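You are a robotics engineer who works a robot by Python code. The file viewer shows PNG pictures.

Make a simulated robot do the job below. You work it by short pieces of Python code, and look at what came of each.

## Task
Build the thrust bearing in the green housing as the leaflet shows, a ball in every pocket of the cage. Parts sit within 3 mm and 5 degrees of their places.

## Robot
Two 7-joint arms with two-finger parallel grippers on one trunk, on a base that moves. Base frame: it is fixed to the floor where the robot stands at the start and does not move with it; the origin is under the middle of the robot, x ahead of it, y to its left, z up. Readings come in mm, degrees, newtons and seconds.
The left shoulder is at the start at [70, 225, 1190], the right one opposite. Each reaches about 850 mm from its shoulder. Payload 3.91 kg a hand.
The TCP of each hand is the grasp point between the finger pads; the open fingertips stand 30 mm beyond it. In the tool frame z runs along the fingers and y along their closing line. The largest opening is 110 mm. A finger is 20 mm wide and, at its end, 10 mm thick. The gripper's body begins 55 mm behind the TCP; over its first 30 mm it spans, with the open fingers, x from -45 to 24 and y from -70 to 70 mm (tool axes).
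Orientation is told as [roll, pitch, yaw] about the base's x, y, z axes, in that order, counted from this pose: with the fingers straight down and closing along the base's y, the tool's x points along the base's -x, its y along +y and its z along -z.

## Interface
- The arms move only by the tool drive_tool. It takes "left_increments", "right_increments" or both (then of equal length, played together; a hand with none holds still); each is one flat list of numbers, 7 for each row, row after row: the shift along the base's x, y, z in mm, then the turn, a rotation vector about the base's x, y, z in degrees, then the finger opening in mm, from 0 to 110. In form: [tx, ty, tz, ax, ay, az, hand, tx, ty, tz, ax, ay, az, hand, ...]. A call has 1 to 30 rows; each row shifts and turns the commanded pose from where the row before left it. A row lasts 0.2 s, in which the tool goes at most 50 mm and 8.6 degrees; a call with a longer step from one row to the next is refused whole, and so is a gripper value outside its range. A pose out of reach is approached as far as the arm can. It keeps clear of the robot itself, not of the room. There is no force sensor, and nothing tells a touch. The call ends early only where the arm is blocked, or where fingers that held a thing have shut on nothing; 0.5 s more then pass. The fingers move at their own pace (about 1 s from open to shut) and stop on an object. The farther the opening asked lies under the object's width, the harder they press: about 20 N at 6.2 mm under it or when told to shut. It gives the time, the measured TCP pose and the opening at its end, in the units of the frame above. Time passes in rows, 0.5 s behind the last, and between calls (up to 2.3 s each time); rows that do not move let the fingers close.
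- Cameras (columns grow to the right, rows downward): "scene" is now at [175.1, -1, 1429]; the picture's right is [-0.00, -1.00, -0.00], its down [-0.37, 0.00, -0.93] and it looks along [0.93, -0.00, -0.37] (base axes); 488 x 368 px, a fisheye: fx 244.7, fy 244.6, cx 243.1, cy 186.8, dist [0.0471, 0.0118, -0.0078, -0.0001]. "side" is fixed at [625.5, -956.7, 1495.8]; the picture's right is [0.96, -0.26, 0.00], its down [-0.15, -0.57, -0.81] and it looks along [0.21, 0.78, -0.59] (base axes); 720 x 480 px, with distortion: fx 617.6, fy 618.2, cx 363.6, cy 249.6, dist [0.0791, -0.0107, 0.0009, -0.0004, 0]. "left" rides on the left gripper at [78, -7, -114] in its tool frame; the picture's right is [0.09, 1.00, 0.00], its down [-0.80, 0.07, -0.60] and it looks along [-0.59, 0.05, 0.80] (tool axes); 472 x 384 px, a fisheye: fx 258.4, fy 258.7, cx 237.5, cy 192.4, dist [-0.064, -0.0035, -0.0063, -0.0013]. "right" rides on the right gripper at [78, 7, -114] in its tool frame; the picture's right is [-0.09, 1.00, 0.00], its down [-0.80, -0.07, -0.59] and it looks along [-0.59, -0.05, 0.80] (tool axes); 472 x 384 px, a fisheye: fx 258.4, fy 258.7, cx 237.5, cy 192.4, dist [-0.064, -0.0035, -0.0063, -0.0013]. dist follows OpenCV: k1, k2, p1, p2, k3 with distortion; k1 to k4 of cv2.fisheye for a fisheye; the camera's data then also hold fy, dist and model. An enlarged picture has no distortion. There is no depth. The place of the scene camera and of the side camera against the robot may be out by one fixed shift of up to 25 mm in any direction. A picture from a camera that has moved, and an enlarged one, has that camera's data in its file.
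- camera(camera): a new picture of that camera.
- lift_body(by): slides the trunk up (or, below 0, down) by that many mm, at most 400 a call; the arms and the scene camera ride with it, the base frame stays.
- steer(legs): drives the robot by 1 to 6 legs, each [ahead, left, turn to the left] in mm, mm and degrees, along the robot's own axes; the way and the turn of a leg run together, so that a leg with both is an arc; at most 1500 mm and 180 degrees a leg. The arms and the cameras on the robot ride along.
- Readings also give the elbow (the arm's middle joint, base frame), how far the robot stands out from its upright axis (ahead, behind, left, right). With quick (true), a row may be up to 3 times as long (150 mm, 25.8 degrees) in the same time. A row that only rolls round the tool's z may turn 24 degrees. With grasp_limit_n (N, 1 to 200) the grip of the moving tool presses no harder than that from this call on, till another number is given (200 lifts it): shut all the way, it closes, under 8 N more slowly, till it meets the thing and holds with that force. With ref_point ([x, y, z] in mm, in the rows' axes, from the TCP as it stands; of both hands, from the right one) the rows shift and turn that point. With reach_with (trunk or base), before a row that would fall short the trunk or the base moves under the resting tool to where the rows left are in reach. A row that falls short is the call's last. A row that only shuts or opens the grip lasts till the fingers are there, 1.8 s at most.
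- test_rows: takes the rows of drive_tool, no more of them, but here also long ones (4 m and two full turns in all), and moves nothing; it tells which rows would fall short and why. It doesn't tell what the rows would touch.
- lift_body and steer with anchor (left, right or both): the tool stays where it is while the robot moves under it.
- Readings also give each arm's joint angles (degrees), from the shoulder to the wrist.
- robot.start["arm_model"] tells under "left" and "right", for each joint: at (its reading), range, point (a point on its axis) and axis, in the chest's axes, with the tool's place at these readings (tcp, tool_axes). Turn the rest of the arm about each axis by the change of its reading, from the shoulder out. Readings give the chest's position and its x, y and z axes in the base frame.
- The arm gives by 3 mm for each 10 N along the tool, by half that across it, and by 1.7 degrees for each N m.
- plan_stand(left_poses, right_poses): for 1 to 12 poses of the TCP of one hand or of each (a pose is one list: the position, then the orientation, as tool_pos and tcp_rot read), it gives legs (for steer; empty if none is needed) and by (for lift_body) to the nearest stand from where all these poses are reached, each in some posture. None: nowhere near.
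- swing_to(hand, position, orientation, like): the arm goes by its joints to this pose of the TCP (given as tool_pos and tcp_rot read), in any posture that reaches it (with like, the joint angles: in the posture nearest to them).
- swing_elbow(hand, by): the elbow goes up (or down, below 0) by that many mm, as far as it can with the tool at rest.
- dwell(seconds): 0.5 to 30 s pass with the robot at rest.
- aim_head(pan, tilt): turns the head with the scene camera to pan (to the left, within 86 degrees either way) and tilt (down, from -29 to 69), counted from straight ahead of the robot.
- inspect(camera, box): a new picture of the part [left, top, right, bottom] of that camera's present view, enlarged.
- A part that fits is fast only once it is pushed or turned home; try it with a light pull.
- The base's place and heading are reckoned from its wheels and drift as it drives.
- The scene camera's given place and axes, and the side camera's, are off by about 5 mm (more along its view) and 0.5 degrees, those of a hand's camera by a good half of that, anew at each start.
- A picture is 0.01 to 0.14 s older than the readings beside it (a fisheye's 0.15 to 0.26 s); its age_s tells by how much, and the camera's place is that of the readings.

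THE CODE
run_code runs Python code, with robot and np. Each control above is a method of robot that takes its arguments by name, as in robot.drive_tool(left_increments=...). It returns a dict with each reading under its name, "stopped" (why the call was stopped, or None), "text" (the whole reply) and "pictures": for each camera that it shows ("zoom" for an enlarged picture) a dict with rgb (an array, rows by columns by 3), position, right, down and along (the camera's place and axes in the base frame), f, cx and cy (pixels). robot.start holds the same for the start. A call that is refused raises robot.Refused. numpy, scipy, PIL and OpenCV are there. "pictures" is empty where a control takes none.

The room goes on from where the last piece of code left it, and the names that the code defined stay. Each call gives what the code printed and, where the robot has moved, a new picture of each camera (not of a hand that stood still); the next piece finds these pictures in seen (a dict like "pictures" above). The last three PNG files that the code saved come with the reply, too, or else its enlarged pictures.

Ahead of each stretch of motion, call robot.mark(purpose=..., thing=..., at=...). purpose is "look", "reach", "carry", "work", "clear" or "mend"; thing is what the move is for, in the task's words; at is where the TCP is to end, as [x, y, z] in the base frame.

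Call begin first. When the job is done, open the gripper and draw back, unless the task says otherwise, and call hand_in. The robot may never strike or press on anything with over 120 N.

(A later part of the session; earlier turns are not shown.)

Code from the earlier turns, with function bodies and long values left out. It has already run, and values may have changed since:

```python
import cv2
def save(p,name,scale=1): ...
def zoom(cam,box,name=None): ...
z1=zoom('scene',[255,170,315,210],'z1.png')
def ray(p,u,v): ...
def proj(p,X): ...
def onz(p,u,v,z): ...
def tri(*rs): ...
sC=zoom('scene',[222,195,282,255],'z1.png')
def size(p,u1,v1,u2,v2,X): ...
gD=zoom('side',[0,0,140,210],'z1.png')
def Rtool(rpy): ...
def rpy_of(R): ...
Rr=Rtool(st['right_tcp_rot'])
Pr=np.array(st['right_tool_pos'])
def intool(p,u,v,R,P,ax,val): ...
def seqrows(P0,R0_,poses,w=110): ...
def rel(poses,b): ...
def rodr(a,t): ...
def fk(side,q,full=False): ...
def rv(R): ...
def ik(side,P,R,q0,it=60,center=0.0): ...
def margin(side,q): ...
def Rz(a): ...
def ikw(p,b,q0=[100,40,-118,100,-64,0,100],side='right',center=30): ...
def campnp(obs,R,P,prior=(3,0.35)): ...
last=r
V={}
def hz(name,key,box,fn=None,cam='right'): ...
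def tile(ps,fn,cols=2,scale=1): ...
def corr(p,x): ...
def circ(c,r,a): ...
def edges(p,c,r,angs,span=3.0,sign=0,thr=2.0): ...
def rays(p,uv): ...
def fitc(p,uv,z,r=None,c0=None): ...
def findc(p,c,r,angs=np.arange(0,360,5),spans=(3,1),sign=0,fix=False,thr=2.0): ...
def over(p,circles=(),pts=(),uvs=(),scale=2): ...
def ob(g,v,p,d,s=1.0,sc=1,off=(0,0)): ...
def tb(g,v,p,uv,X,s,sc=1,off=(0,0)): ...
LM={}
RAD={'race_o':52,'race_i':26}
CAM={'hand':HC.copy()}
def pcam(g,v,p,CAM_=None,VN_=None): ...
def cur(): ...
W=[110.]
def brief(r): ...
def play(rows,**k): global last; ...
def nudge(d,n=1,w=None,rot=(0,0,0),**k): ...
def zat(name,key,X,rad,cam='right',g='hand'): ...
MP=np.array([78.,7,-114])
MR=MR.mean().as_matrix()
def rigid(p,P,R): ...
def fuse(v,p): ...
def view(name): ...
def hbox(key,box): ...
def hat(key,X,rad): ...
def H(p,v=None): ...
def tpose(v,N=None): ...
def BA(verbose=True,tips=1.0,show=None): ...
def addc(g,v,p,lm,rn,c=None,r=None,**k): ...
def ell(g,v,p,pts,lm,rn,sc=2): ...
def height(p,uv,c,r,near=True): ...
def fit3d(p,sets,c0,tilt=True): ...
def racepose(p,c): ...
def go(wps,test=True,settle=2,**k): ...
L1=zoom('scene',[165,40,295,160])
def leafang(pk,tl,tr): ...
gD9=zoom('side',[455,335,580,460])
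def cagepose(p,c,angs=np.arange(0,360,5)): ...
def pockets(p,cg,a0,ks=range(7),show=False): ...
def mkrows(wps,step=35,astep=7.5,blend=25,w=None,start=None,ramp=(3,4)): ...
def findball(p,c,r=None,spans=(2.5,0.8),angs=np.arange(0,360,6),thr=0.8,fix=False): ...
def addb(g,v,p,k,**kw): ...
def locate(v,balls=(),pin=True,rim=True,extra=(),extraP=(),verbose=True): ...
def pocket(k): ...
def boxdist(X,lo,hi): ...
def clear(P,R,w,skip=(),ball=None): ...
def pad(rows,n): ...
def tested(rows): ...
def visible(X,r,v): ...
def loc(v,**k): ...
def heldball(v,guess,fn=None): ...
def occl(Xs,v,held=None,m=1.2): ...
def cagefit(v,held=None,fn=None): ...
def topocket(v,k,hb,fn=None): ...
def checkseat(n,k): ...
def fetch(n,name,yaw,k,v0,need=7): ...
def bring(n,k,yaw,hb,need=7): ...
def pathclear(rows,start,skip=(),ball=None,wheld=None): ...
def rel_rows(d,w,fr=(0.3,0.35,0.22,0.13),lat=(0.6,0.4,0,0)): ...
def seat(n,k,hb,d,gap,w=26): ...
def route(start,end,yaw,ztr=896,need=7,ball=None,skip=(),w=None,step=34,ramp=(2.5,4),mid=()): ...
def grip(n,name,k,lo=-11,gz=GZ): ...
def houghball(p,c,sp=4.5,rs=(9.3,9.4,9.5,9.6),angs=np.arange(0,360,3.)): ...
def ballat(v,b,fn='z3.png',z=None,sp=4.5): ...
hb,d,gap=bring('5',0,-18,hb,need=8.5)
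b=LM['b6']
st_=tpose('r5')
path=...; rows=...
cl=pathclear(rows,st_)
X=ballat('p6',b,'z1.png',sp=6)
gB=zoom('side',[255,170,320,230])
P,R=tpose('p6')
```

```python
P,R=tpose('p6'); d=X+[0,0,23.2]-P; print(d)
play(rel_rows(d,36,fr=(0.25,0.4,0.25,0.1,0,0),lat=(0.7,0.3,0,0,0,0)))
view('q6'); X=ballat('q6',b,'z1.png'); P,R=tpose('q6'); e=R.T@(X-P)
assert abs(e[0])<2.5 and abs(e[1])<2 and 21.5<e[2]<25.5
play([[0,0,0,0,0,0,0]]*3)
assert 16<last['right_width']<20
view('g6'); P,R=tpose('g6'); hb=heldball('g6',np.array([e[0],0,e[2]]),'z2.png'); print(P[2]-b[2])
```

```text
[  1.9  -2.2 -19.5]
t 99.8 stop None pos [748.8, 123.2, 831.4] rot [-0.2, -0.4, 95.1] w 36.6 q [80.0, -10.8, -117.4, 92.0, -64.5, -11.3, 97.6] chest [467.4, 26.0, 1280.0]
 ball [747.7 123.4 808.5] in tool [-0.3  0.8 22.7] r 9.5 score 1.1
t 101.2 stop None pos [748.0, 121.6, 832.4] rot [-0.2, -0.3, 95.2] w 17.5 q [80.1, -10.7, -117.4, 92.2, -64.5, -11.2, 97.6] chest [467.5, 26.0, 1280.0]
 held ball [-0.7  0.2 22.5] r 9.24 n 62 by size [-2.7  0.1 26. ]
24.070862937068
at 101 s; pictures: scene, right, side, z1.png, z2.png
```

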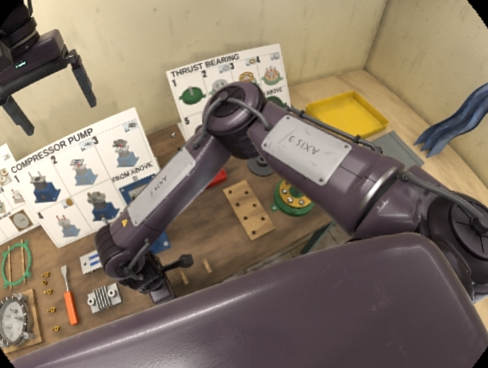

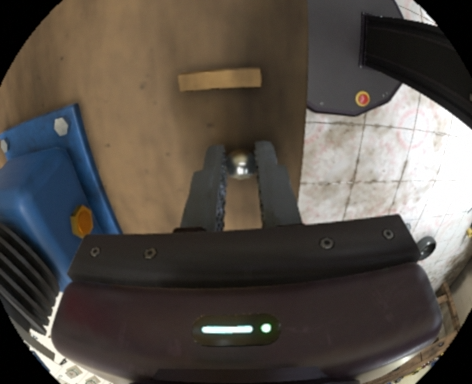

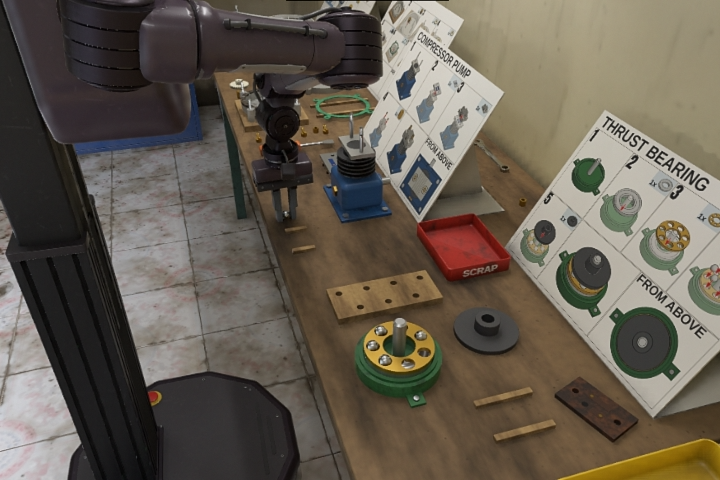

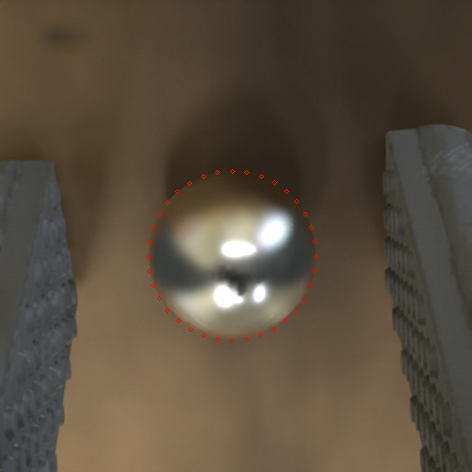

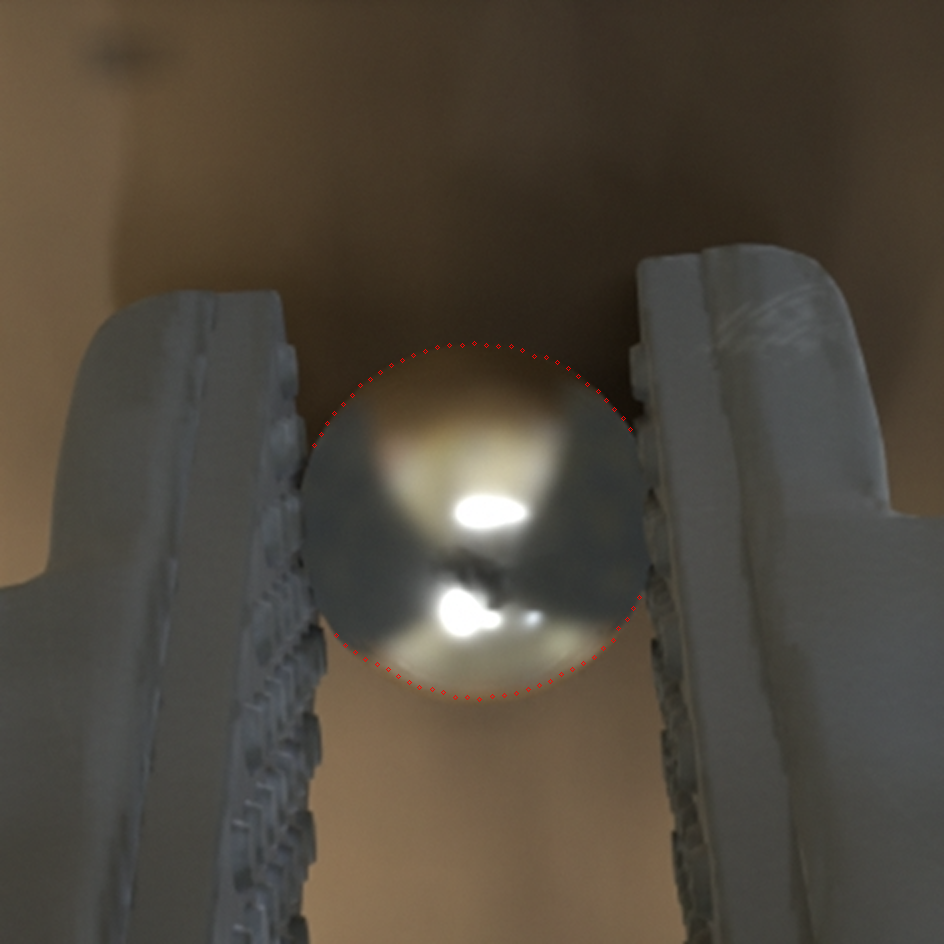

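```python
hb=np.array([-1.5,0.1,24.]); k=5; yaw=126; pk=pocket(k); end=pk+[0,0,12.5]-Rtool([0,0,yaw])@hb; P,R=tpose('g6')
robot.mark(purpose='carry',thing='ball',at=[float(x) for x in pk+[0,0,31]])
pre=np.array([[0,0,z,0,0,0,0] for z in(1.5,4.)]); st_=(P+[0,0,5.5],R)
rows,path=mkrows([([P[0]+4,P[1]-3,872],None),([828,-250,934],[0,0,118]),([end[0],end[1]-4,934],[0,0,yaw]),([end[0],end[1]-2,900],None),(end,None)],step=36,blend=20,start=st_,ramp=(4,5))
cl=pathclear(rows,st_,ball=hb,wheld=18); print(cl,len(rows)); assert cl.min()>8
play(tested(np.vstack([pre,pad(rows,2)]))); assert last['stopped'] is None
view('h6'); hb=heldball('h6',hb); d,gap=topocket('h6',k,hb,'z2.png')
```

```text
[381.4 381.6 374.8 344.6 313.6 282.9 249.3 215.1 181.4 148.6 117.5  89.5
  68.   45.6  19.   10.    9.2  11.3  12.2  14.3  12.3] 21
t 106.9 stop None pos [852.2, -362.8, 876.0] rot [0.1, -0.2, 125.7] w 17.5 q [94.1, 74.4, -122.2, 105.4, -62.3, -6.1, -6.7] chest [466.2, 23.0, 1278.5]
 held ball [-1.6  0.1 23.9] r 9.44 n 54 by size [-2.   0.1 24.5]
 cagefit [ 849.2 -323.7  838.8   14.8] n 138 inl 0.97
 pocket-ball [ -0.   -1.3 -12.4] tips above cage 6.2
at 107 s; pictures: scene, right, side, z2.png
```

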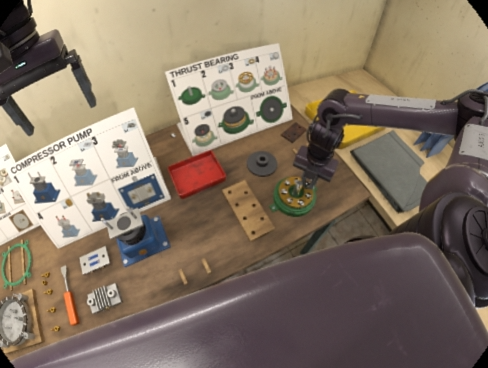

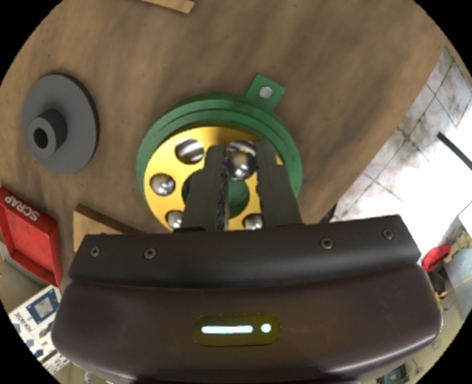

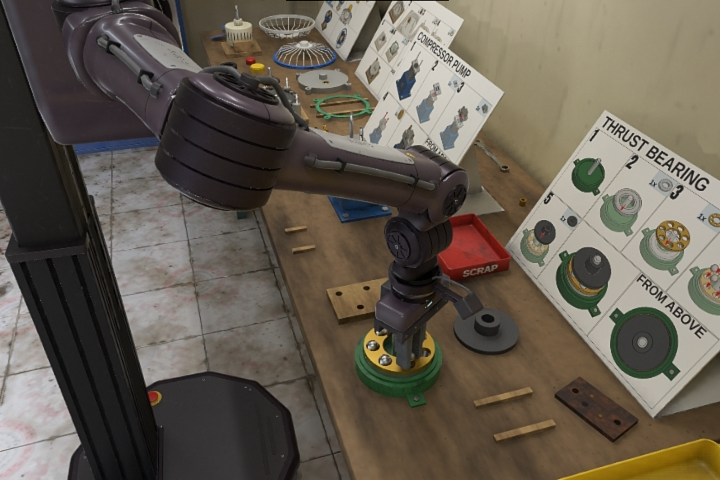

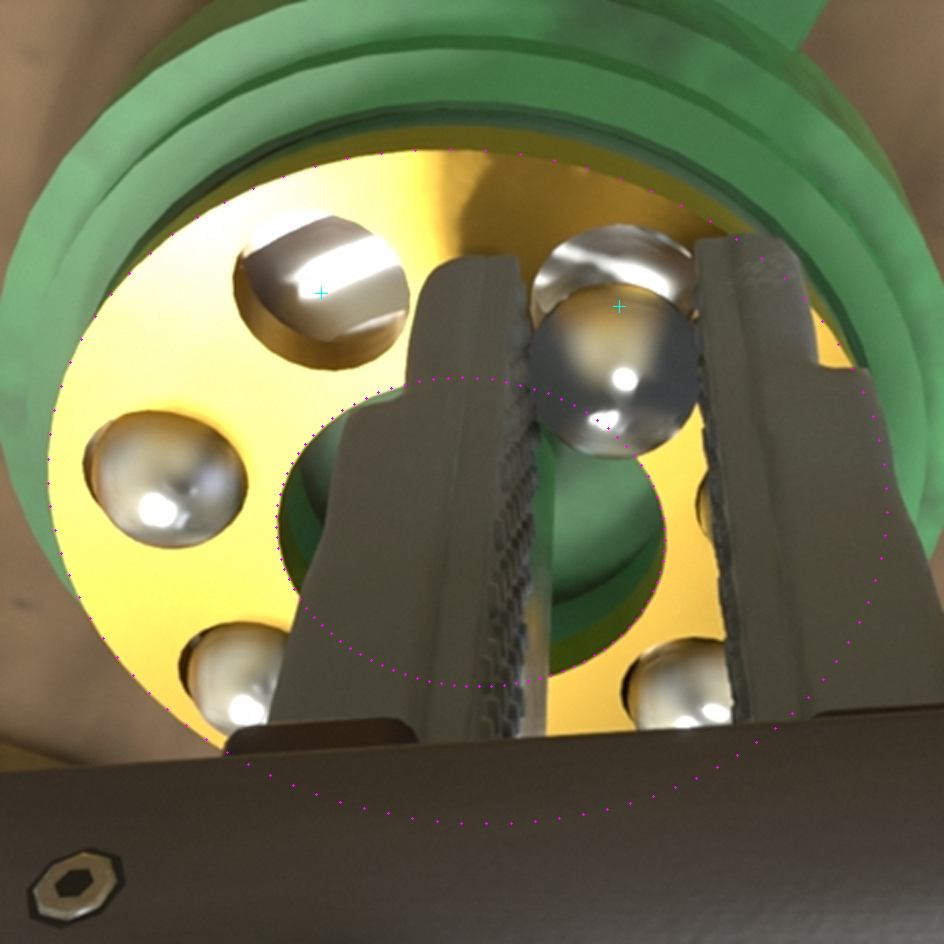

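```python
seat('6',5,hb,d,gap)
E1=zoom('scene',[105,55,215,205]); save(E1,'z2.png',2)
E2=zoom('left',[100,70,230,235]); save(E2,'z3.png',2)
```

```text
t 108.0 stop None pos [851.7, -362.7, 870.0] rot [0.1, -0.3, 125.7] w 17.5 q [93.2, 74.1, -122.4, 104.6, -61.4, -6.2, -7.2] chest [466.0, 23.0, 1278.5]
 cagefit [ 849.1 -325.1  838.3   14.9] n 131 inl 0.99
 pocket-ball [ 0.8 -2.1 -7.4] tips above cage 1.3
 clearance open 9.9
Traceback (most recent call last):
  File "code66", line 2, in <module>
    seat('6',5,hb,d,gap)
    ~~~~^^^^^^^^^^^^^^^^
  File "code54", line 5, in seat
    assert np.hypot(*d[:2])<2.0 and gap<2.6 and cl>0.5
           ^^^^^^^^^^^^^^^^^^^^^^^^^^^^^^^^^^^^^^^^^^^
AssertionError
at 108 s; pictures: scene, right, side, 351_zoom.png
```

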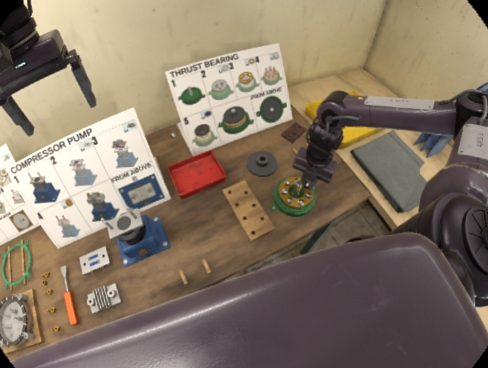

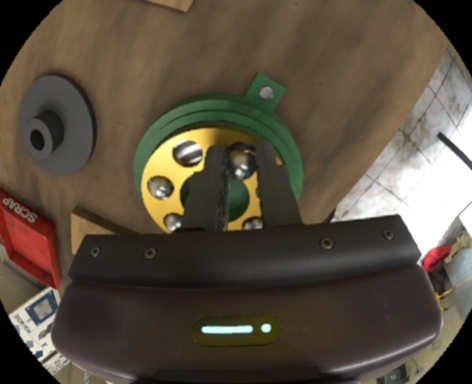

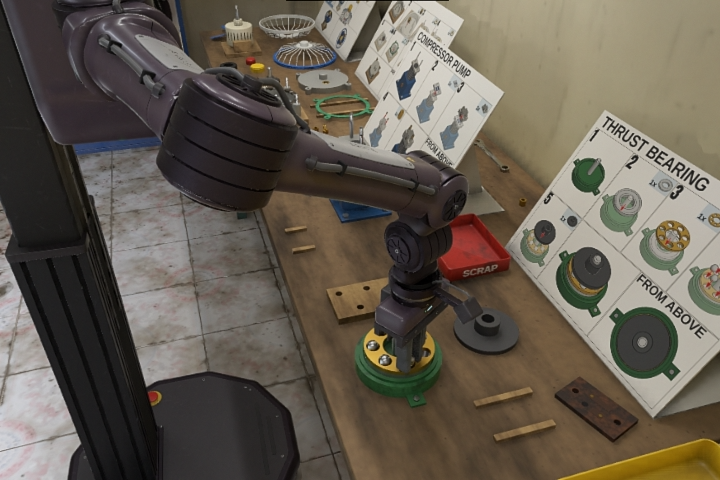

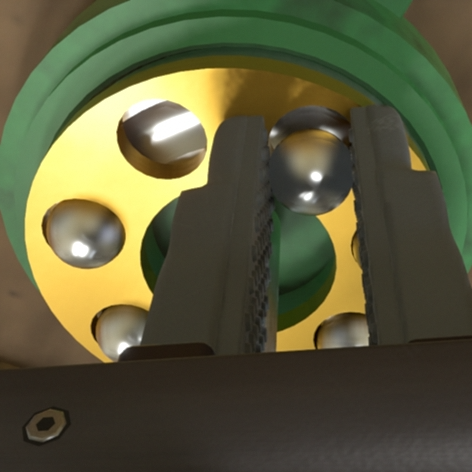

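```python
E3=zoom('side',[395,70,635,255]); save(E3,'z1.png',2)
E4=zoom('side',[300,125,500,380]); save(E4,'z2.png',2)
E5=zoom('side',[0,0,330,300]); save(E5,'z3.png',2)
print(last['text'])
```

```text
time: 108.0
left_tool_pos: [948.8, 137.3, 1273.8]
left_tcp_rot: [0.1, 0.0, -0.1]
left_width: 109.6
left_joint angles: [145.5, 16.9, -123.6, 86.6, -83.6, 52.4, 146.3]
left_elbow: [707.0, 320.7, 1513.8]
right_tool_pos: [851.7, -362.7, 870.0]
right_tcp_rot: [0.1, -0.3, 125.7]
right_width: 17.5
right_joint angles: [93.2, 74.1, -122.4, 104.6, -61.4, -6.2, -7.2]
right_elbow: [628.9, -483.7, 1276.4]
right joints allow a turn about the tool's z of: [180.0, -170.0]
trunk travel left (down, up): [-776.0, 164.0]
robot x, y, heading: [460.6, 23.6, -0.1]
stands out: [539.0, 265.0, 371.0, 582.0]
chest position: [466.0, 23.0, 1278.5]
chest axes: [[1.0, -0.0012, -0.0037], [0.0012, 1.0, 0.0015], [0.0037, -0.0015, 1.0]]
head pan, tilt: [-24.9, 57.9]
at 108 s; pictures: z1.png, z2.png, z3.png
```

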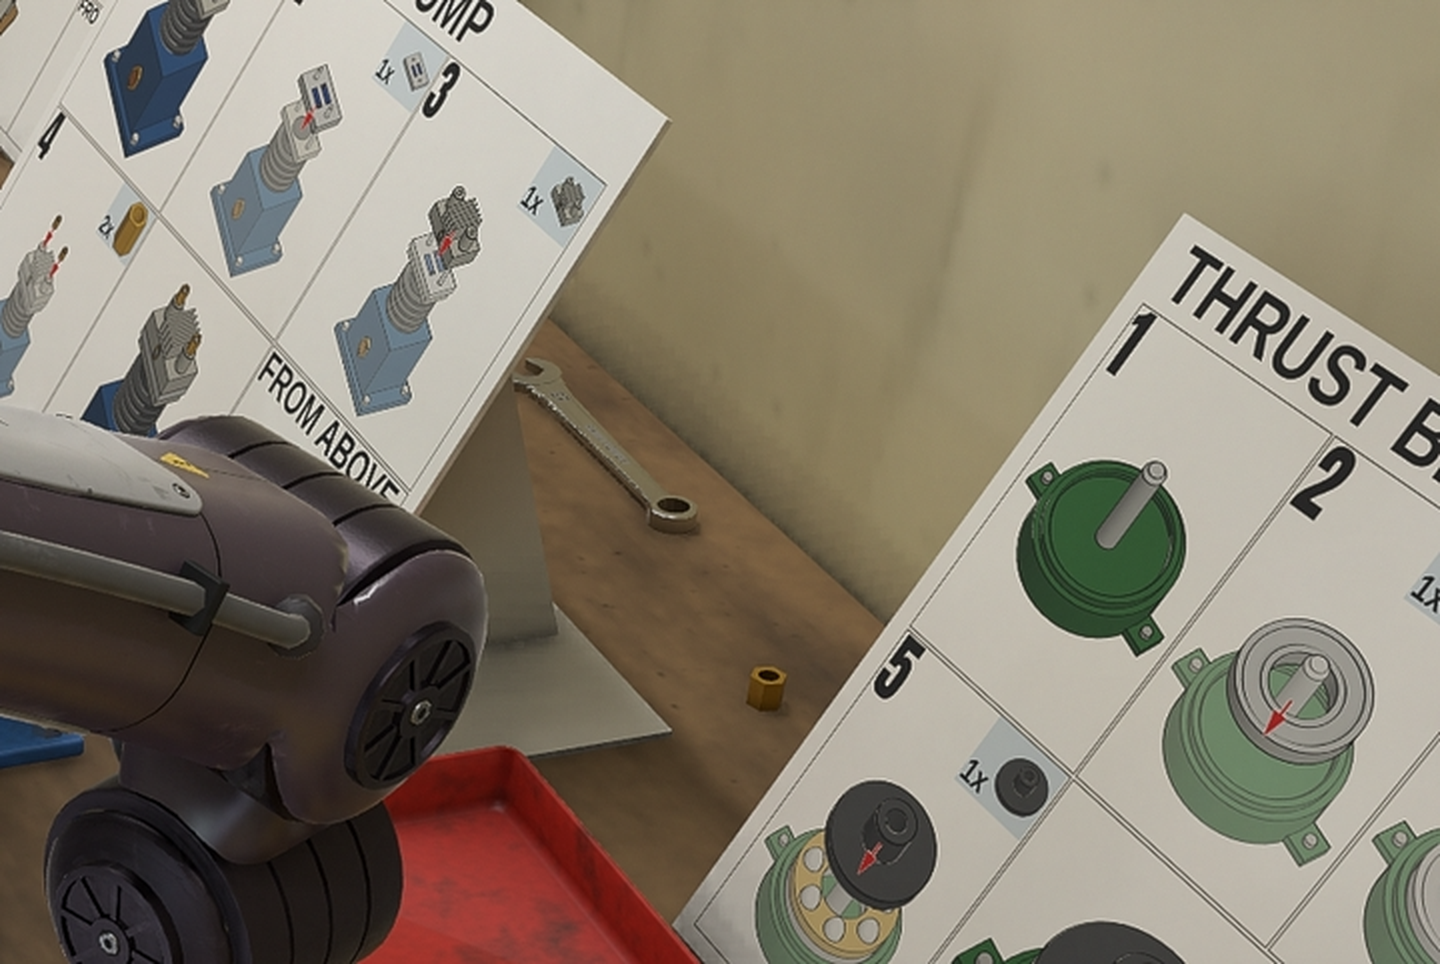

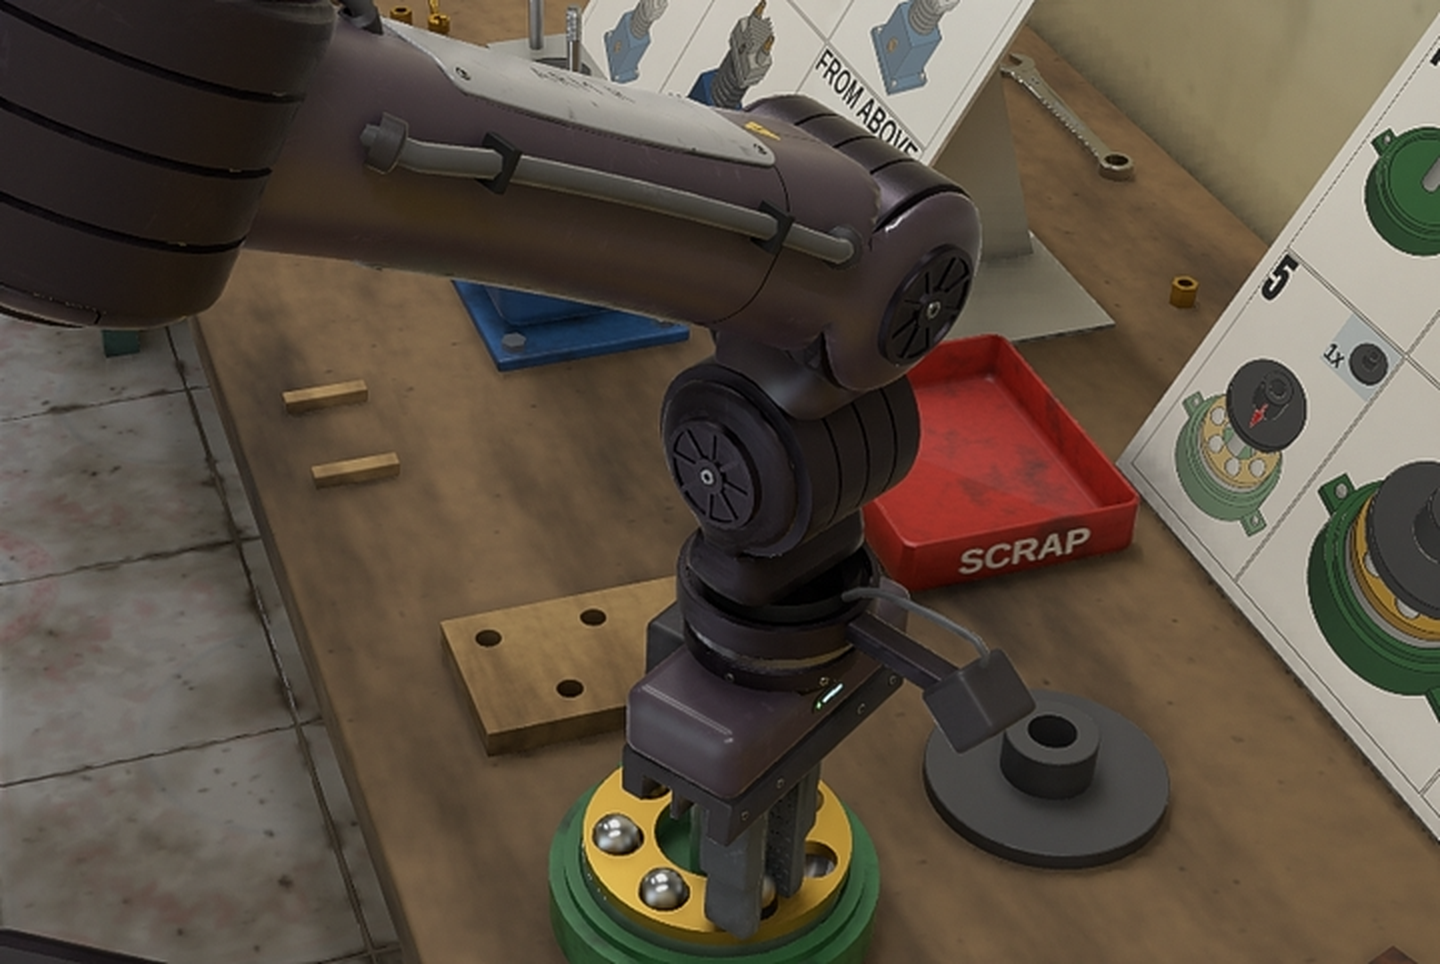

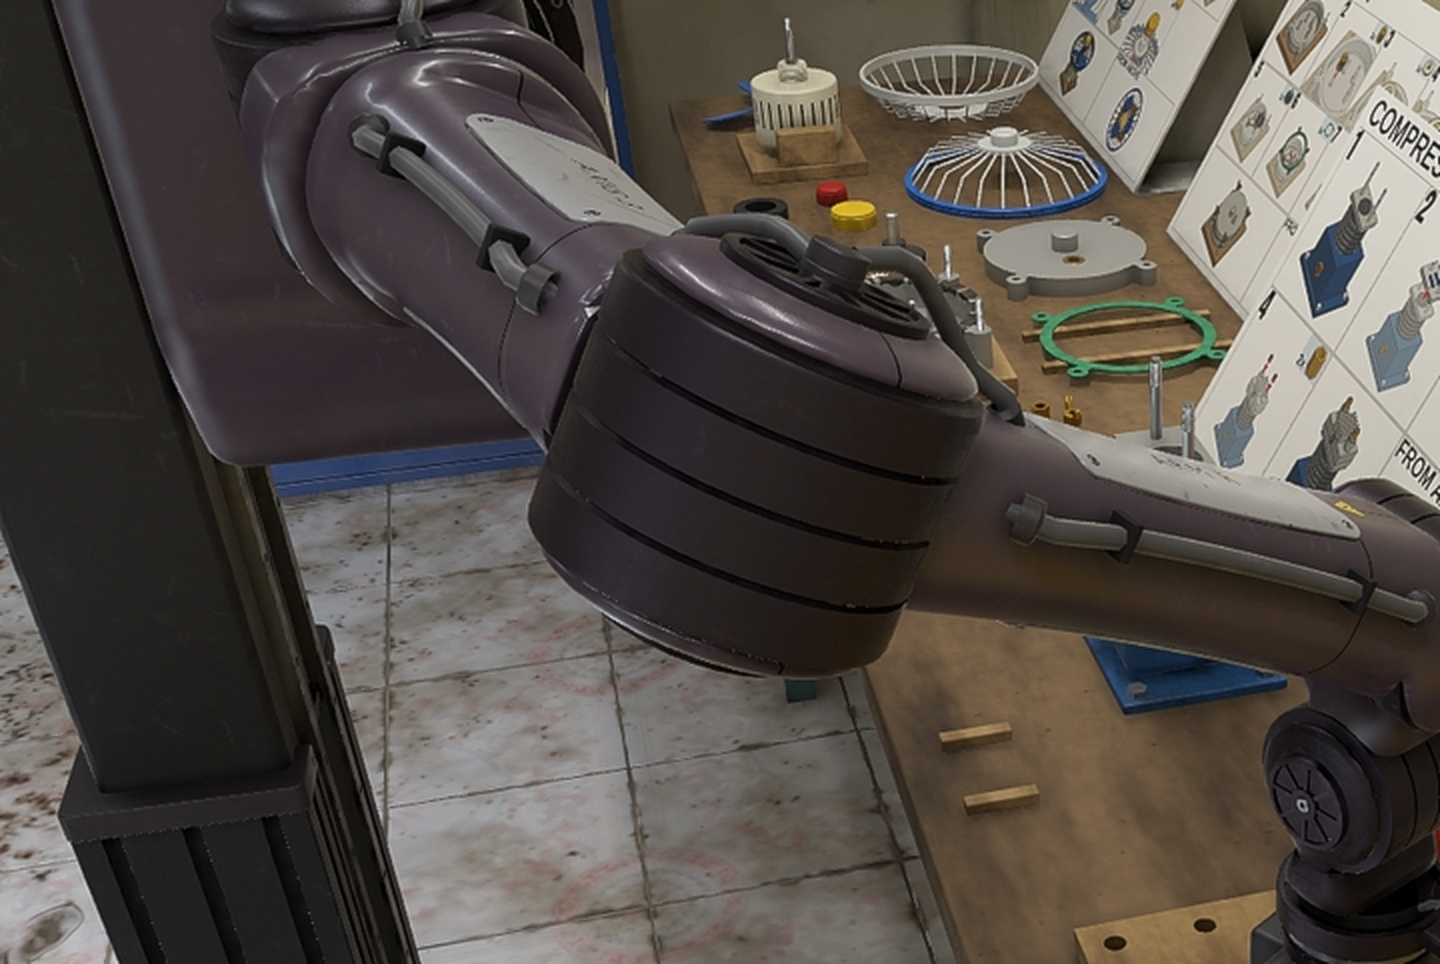

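```python
play([[0.6,-1.6,-0.2,0,0,0,0],[0]*7,[0]*7])
view('s6'); d,gap=topocket('s6',5,hb); P,R=tpose('s6')
assert np.hypot(*d[:2])<1.8 and gap<2.6
robot.mark(purpose='clear',thing='ball',at=[float(x) for x in P+[0,0,25]])
play([[0,0,0,0,0,0,26]]*2); checkseat('6',5)
E1=zoom('scene',[105,55,215,205]); save(E1,'z2.png',2)
E2=zoom('left',[100,70,230,235]); save(E2,'z3.png',2)
```

```text
t 108.7 stop None pos [851.8, -364.4, 871.6] rot [0.1, -0.2, 125.7] w 17.5 q [93.4, 74.3, -122.3, 104.4, -61.5, -6.0, -7.5] chest [466.1, 22.9, 1278.5]
 cagefit [ 848.7 -324.2  839.8   14.9] n 130 inl 0.98
 pocket-ball [-0.   0.5 -7.5] tips above cage 1.3
t 109.7 stop None pos [852.0, -364.9, 871.5] rot [0.1, -0.3, 125.7] w 26.5 q [93.3, 74.3, -122.3, 104.3, -61.5, -5.9, -7.6] chest [466.0, 23.0, 1278.5]
 cagefit [ 849.2 -324.2  839.6   14.8] n 88 inl 0.99
 seated ball off the expected ray by [ 0.2 -0.3 -0.2]
at 110 s; pictures: scene, right, side, z1.png, z2.png, z3.png
```

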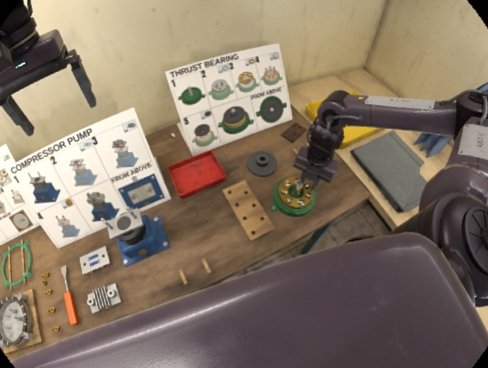

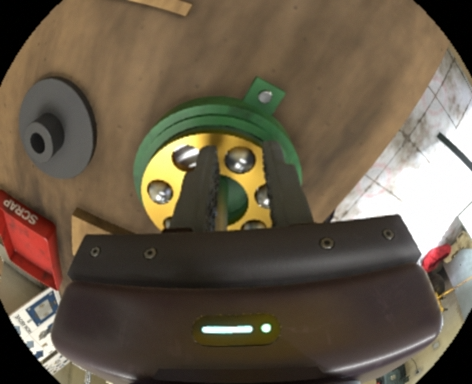

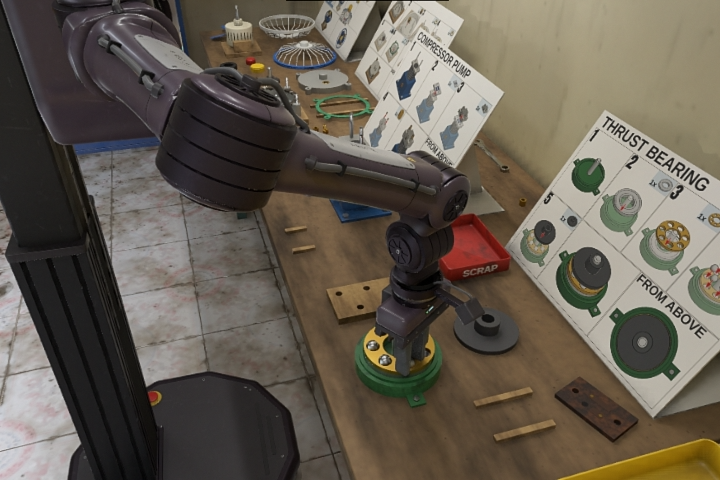

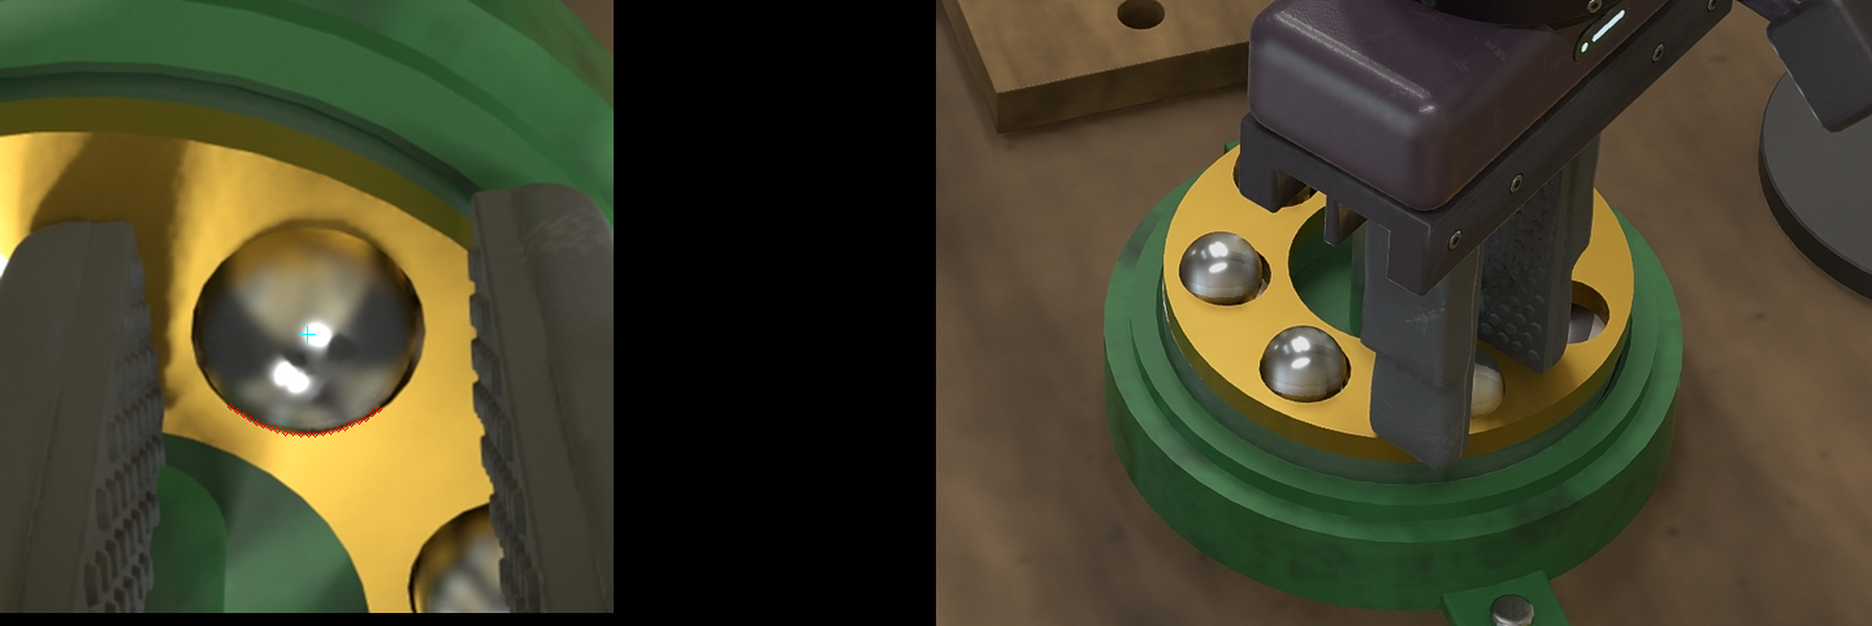

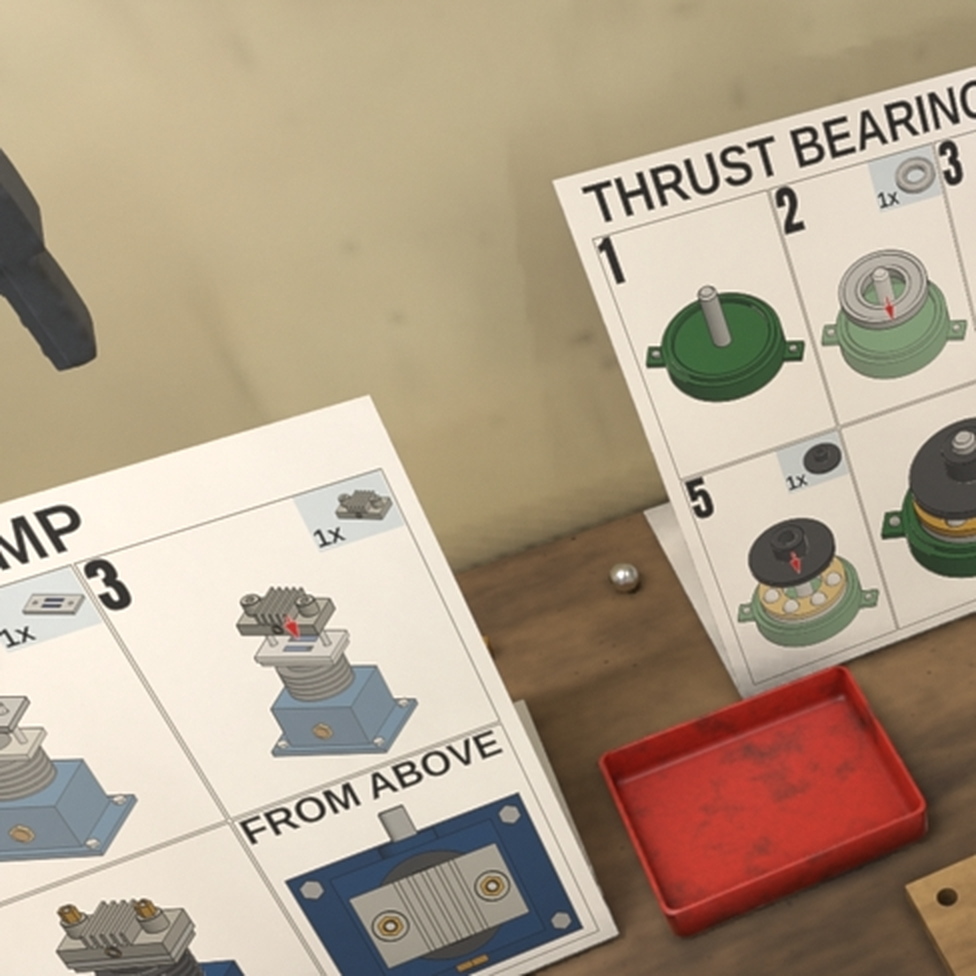

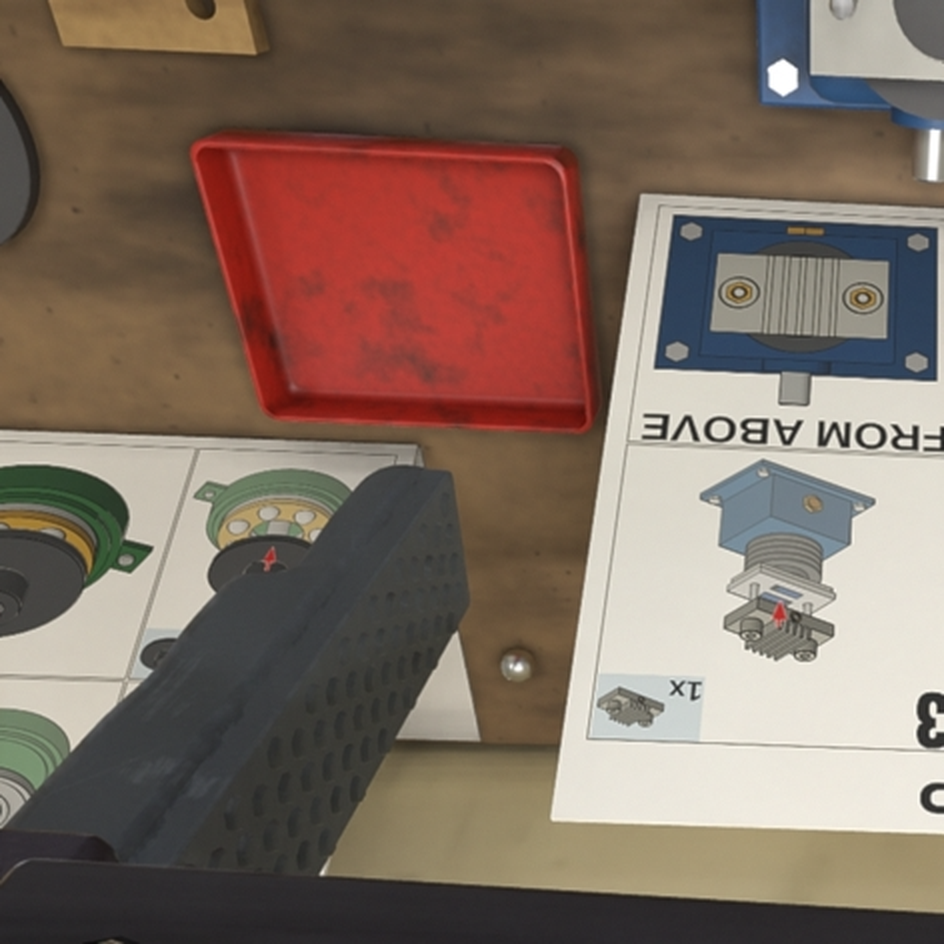

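```python
LMold={k:v.copy() for k,v in LM.items()}; CAMold={k:v.copy() for k,v in CAM.items()}; RADold=dict(RAD)
ob('side',None,E3,{'TL':(1184,213),'PT':(668,120),'TB':(675,920),'PF':(671,731)},sc=2,s=1.5)
ob('scene2',None,E1,{'TL':(553,180),'PT':(370,395),'PB':(620,937),'TF':(644,509),'b7':(624,577),'c3':(905,885),'h2':(946,896),'PF':(524,700)},sc=2,s=1)
CAM['scene2']=CAM['scene1'].copy()
ob('left1',None,E2,{'PT':(551,820),'PB':(640,194),'TB':(417,445),'TF':(481,742),'b7':(515.5,665),'c3':(255,54),'c4':(64,46),'bolt2':(783,77)},sc=2,s=1)
ob('scene0',None,sC,{'PB':(104,452),'TF':(271,177)},s=1.5); ob('scene0',None,z1,{'TL':(34,119)},s=1.5)
ob('scene1',None,L1,{'TL':(30,305),'TF':(138,701),'b7':(115,783)},sc=2,s=1.5)
ob('hand','v1',V['v1']['pics']['b7'],{'TF':(596,186)},off=(472,0),s=1.5)
BA(show=['TL','TB','TF','PT','PB','PF','b7','pin','raceS','cap'])
pe=pcam('side',None,E3); ps_=pcam('scene2',None,E1)
print('wall',onz(pe,277,160,800),onz(pe,442,311,800),onz(ps_,230,286,800),onz(ps_,322,252,800),'nut',onz(pe,383,350,800))
n_=np.cross(LM['TL']-LM['TB'],[0.04,-1,0]); o,d_=ray(pcam('scene1',None,L1),426,42); print('TR',o+d_*((LM['TL']-o)@n_)/(d_@n_))
print('tray',[onz(ps_,u/2,v/2,828) for u,v in[(602,758),(846,668),(926,808),(672,918)]])
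print('tray h',tri(ray(ps_,602/2,758/2),ray(pcam('left1',None,E2),592/2,430/2)))
# gripper's bulk from the side pictures
P,R=tpose('v8'); pg=pcam('side',None,gD9)
for n,uv,ax,val in[('body near corner top',(900,247),1,-65),('body back',(1137,200),1,-65),('rail back',(1116,305),1,-63),('rail front',(862,380),1,-63),('rail low',(858,465),1,-63),('box',(1102,30),1,-15)]: print(n,intool(pg,uv[0]/2,uv[1]/2,R,P,ax,val))
pg=pcam('side',None,gD)
for n,uv,ax,val in[('box top back',(238,140),1,-18),('box low back',(254,226),1,-18),('body L',(60,200),1,-60),('body R',(192,195),1,-60),('ring L',(25,88),1,0),('ring R',(195,70),1,0)]: print(n,intool(pg,*uv,Rr,Pr,ax,val))
```

```text
big scene1 None screwR 1.86
  circ side None rim_o 0.04 0.18
  circ scene1 None rim_o -0.1 0.17
  circ side None race_o -0.06 0.21
  circ side None cage_o 0.1 0.29
  tip side v1 [-0.   0.5 -0.1]
  tip side v2s [0.3 0.3 0.4]
  tip side v3s [-0.2 -0.4 -0.3]
  tip side v8 [ 0.3  0.4 -0. ]
hand [-1.41 -1.51  4.52  0.01 -0.14  0.13] +- [0.26 0.24 0.36 0.06 0.07 0.07]
left1 [ 0.16 -3.57  4.1   0.16  0.08  0.12] +- [3.34 3.14 2.64 0.31 0.3  0.2 ]
scene0 [  3.09  -3.11 -16.24  -0.01   0.33  -0.11] +- [2.59 2.09 1.66 0.11 0.14 0.11]
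scene1 [  7.92   2.58 -12.47   0.16   0.48   0.03] +- [2.59 2.41 1.19 0.19 0.2  0.09]
scene2 [  9.48   2.08 -12.15   0.03   0.38  -0.04] +- [4.18 3.97 2.77 0.28 0.31 0.18]
side [-2.79  0.49  1.32  0.18 -0.18 -0.4 ] +- [1.44 1.16 1.68 0.06 0.07 0.06]
v1 [ 0.14 -0.3   0.2  -0.   -0.05  0.  ] [903.38 -14.92 959.54] read [-0.78  0.82  0.56] cam [ 0.92 -0.63  0.11]
v15 [-0.34  0.85  0.55 -0.03 -0.01 -0.1 ] [ 846.83 -323.66  874.24] read [-0.53  1.26  0.06] cam [-1.6  -0.49 -0.26]
v2 [ 0.17  0.67 -0.91  0.07 -0.12  0.05] [913.21   4.2  867.03] read [ 0.39 -0.3  -1.33] cam [-0.46  0.67 -0.72]
v3 [ 0.19  1.27 -1.77  0.05  0.03  0.02] [914.4    5.79 835.56] read [-0.   -0.09 -2.16] cam [ 0.59  0.11 -2.05]
v4 [-0.08 -0.17  0.06  0.01  0.01  0.01] [914.61   5.46 833.63] read [-0.31  0.04  0.07] cam [0.32 0.23 0.25]
v5 [-0.2  -0.24 -0.21 -0.1   0.04  0.03] [ 850.62 -319.6   880.93] read [-0.42  1.   -0.63] cam [ 0.38 -0.68  0.3 ]
v6 [-0.22  0.4   0.42 -0.01  0.03 -0.  ] [ 847.67 -323.14  857.02] read [-0.07 -0.16  0.58] cam [-0.82 -0.63 -0.39]
v7 [1.01 0.85 0.51 0.05 0.03 0.01] [ 847.96 -323.37  856.7 ] read [ 0.64 -0.43 -0.3 ] cam [ 0.13 -2.26  0.25]
v8 [-0.66 -0.5  -1.08  0.03 -0.   -0.01] [ 975.06 -457.49  854.27] read [ 1.44  1.99 -0.37] cam [ 0.8  -0.66 -0.65]
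TL [1285.7  -83.9 1063.8] +- [1.5 1.1 1. ]
TB [1136.1  -90.1  806.1] +- [1.2 1.1 1.4]
TF [1332.4  -82.2  798.9] +- [3.6 1.  2.4]
PT [1155.4   34.3 1063.1] +- [1.4 1.4 1.3]
PB [1004.2   28.4  804.2] +- [1.3 0.8 1.7]
PF [1195.5   35.7  802.4] +- [1.8 1.7 1.9]
b7 [1264.7  -51.5  809.6] +- [2.3 0.8 1.4]
pin [ 848.  -323.6  887.1] +- [0.4 0.4 0.5]
raceS [ 847.4 -324.   832.1] +- [0.4 0.4 0.5]
cap [1007.  -293.1  828.9] +- [0.7 0.6 0.8]
{'cage_i': 24.77, 'cage_o': 52.86, 'pin_t': 7.01, 'race_i': 25.79, 'race_o': 51.97, 'rim_i': 53.96, 'rim_o': 59.8}
wall [1309.1  408.1  800. ] [1323.3   95.9  800. ] [1324.8   47.7  800. ] [1336.   -84.3  800. ] nut [1245.6   50.8  800. ]
TR [1303.4 -502.7 1065.3]
tray [array([1108.5,    2.5,  828. ]), array([1112.6, -153.2,  828. ]), array([ 995.2, -157.1,  828. ]), array([986.5,  -2.4, 828. ])]
tray h (array([1113.5,    3.1,  821.5]), [np.float64(0.5644451311541092), np.float64(0.5644451311542948)])
body near corner top [  31.7  -65.  -118. ]
body back [ -10.8  -65.  -112.6]
rail back [-14.4 -63.  -86.3]
rail front [ 31.2 -63.  -86.9]
rail low [ 28.1 -63.  -66.5]
box [-44.2 -15.  -91.2]
box top back [ -49.8  -18.  -104.2]
box low back [-47.2 -18.  -63.1]
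body L [ 20.1 -60.  -98.6]
body R [-32.  -60.  -95.7]
ring L [  35.2    0.  -128.9]
ring R [ -36.4    0.  -131.4]
at 110 s; pictures: none, as the robot has not moved
```

```python
def segpts(a,b,n): return np.array(a)+np.outer(np.linspace(0,1,n),np.array(b)-np.array(a))
def plate(b,t,dirv,Ls):
    e=segpts(b,t,31); nb=np.array([0.866,0.035,-0.5])*4
    return np.vstack([e+np.array(dirv)*L for L in Ls]+[e+nb,e+nb+np.array(dirv)*15])
Ls=[0,12,25,40,60,80,100,125,150,180,210,240,280,320,360]
ENV={'thrust':plate(LM['TB'],LM['TL'],[0.042,-1,0],Ls+[420]),'pumpleaf':plate(LM['PB'],LM['PT'],[-0.042,1,0],Ls),
 'tray':np.vstack([segpts([1113,3,828],[1113,-155,828],12),segpts([1113,3,828],[986,0,828],10)]),
 'pump':np.array([[x,y,z] for x in(865,910,955) for y in(105,150,200) for z in(870,930,990)]),'pin':LM['pin'][None],'nut':np.array([[1246,45,812]])}
EP=np.vstack(list(ENV.values())); EN=sum([[k]*len(v) for k,v in ENV.items()],[])
def toolboxes(w):
    B=[]
    for s in(1,-1):
        for (t,z0,z1,hx) in((10.3,0,30,10),(16,-30,1,10.5),(19,-55,-30,13)):
            y=sorted([s*w/2,s*(w/2+t)]); B.append(('finger',np.array([-hx,y[0],z0]),np.array([hx,y[1],z1])))
    B+=[('rail',np.array([-24,-61,-80]),np.array([24,61,-55])),('body',np.array([-28,-61,-112]),np.array([28,61,-76])),('box',np.array([-50,-20,-108]),np.array([-24,20,-60]))]
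    return B
def cyld(X,c,a,r,h):
    w=X-c; t=w@a; rad=np.linalg.norm(w-np.outer(t,a),axis=1); d1=rad-r; d2=np.abs(t)-h
    return np.hypot(np.maximum(d1,0),np.maximum(d2,0))+np.minimum(np.maximum(d1,d2),0)
def sbox(X,lo,hi):
    q=np.maximum(lo-X,X-hi); return np.linalg.norm(np.maximum(q,0),axis=1)+np.minimum(q.max(1),0)
def armcyls(P,R,q,Rb):
    p,r_,pts,axs=fk('right',q,True); pts=(pts-p)@Rb.T+P; axs=axs@Rb.T; z=R[:,2]
    def cap(n,a,b,r): d=b-a;L=np.linalg.norm(d); return (n,(a+b)/2,d/L,r,L/2)
    al=R@MR[:,2]
    return [('ring',P-128*z,z,40,18),('cam',P+R@MP-al*16,al,21,17),cap('bracket',P+R@[30,5,-128],P+R@[85,7,-140],12),('j6',P-190*z,axs[5],43,46),('j5',pts[4],axs[4],44,52),cap('fore',pts[3],pts[4],50),('elbow',pts[3],axs[3],62,70),cap('upper',pts[1],pts[3],58)]
WN=np.array([1,0.052,0])/np.hypot(1,.052); WD=1331*WN[0]
def envclear(P,R,q,Rb=np.eye(3),w=32,detail=False):
    out=[]; X=(EP-P)@R
    for n,lo,hi in toolboxes(w):
        d=sbox(X,lo,hi); i=d.argmin(); out.append((d[i],n,EN[i]))
        wn=R.T@WN; out.append((WD-P@WN-np.maximum(wn*lo,wn*hi).sum(),n,'wall'))
    for n,c,a,r,h in armcyls(P,R,q,Rb):
        d=cyld(EP,c,a,r,h); i=d.argmin(); out.append((d[i],n,EN[i]))
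        k=abs(a@WN); out.append((WD-c@WN-h*k-r*np.sqrt(1-k*k),n,'wall'))
    out.sort()
    return [(round(float(d)),a,b) for d,a,b in out[:5]] if detail else out[0][0]
def drawarm(p,P,R,q,w,fn,Rb=np.eye(3),scale=2):
    im=cv2.resize(p['rgb'],None,fx=scale,fy=scale,interpolation=cv2.INTER_CUBIC).copy()
    def line(X): cv2.polylines(im,[np.round((proj(p,X)+.5)*scale).astype(np.int32)],False,(0,255,255),1)
    for n,lo,hi in toolboxes(w):
        for ax in range(3):
            for a in(0,1):
                for b_ in(0,1):
                    o=[k for k in range(3) if k!=ax]; A=lo.astype(float).copy(); A[o[0]]=(lo,hi)[a][o[0]]; A[o[1]]=(lo,hi)[b_][o[1]]; B_=A.copy(); B_[ax]=hi[ax]; line(np.array([P+R@A,P+R@B_]))
    for n,c,a,r,h in armcyls(P,R,q,Rb):
        e1=np.cross(a,[.3,.5,.8]); e1/=np.linalg.norm(e1); e2=np.cross(a,e1); t=np.linspace(0,2*np.pi,33)
        for s in(1,-1): line(c+s*h*a+r*(np.outer(np.cos(t),e1)+np.outer(np.sin(t),e2)))
    save({'rgb':im},fn)
P,R=tpose('r6'); drawarm(pcam('side',None,E4),P,R,V['r6']['q'],18,'z1.png')
drawarm(pcam('side',None,gD9),*tpose('v8'),V['v8']['q'],110,'z2.png')
pD=pcam('side',None,seen['side'])
for uv in[(188,132),(55,143)]:
    o,d_=ray(pD,*uv); print('chest',[(o+d_*(y-o[1])/d_[1])-[466,23,1279] for y in(-100,-130)])
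for uv in[(78,250),(100,195),(10,255)]:
    o,d_=ray(pD,*uv); print('col',[(o+d_*(y-o[1])/d_[1])-[466,23,0] for y in(-55,100)])
```

```text
chest [array([ 127.6, -123. , -167.9]), array([ 128.7, -153. , -154.5])]
chest [array([ -44.3, -123. , -165.8]), array([ -37.2, -153. , -152.4])]
col [array([-71.1, -78. , 908.9]), array([-110.4,   77. ,  808.1])]
col [array([ -17.2,  -78. , 1002.4]), array([-47.2,  77. , 917.7])]
col [array([-164.7,  -78. ,  916.5]), array([-220.1,   77. ,  817. ])]
at 110 s; pictures: z1.png, z2.png
```

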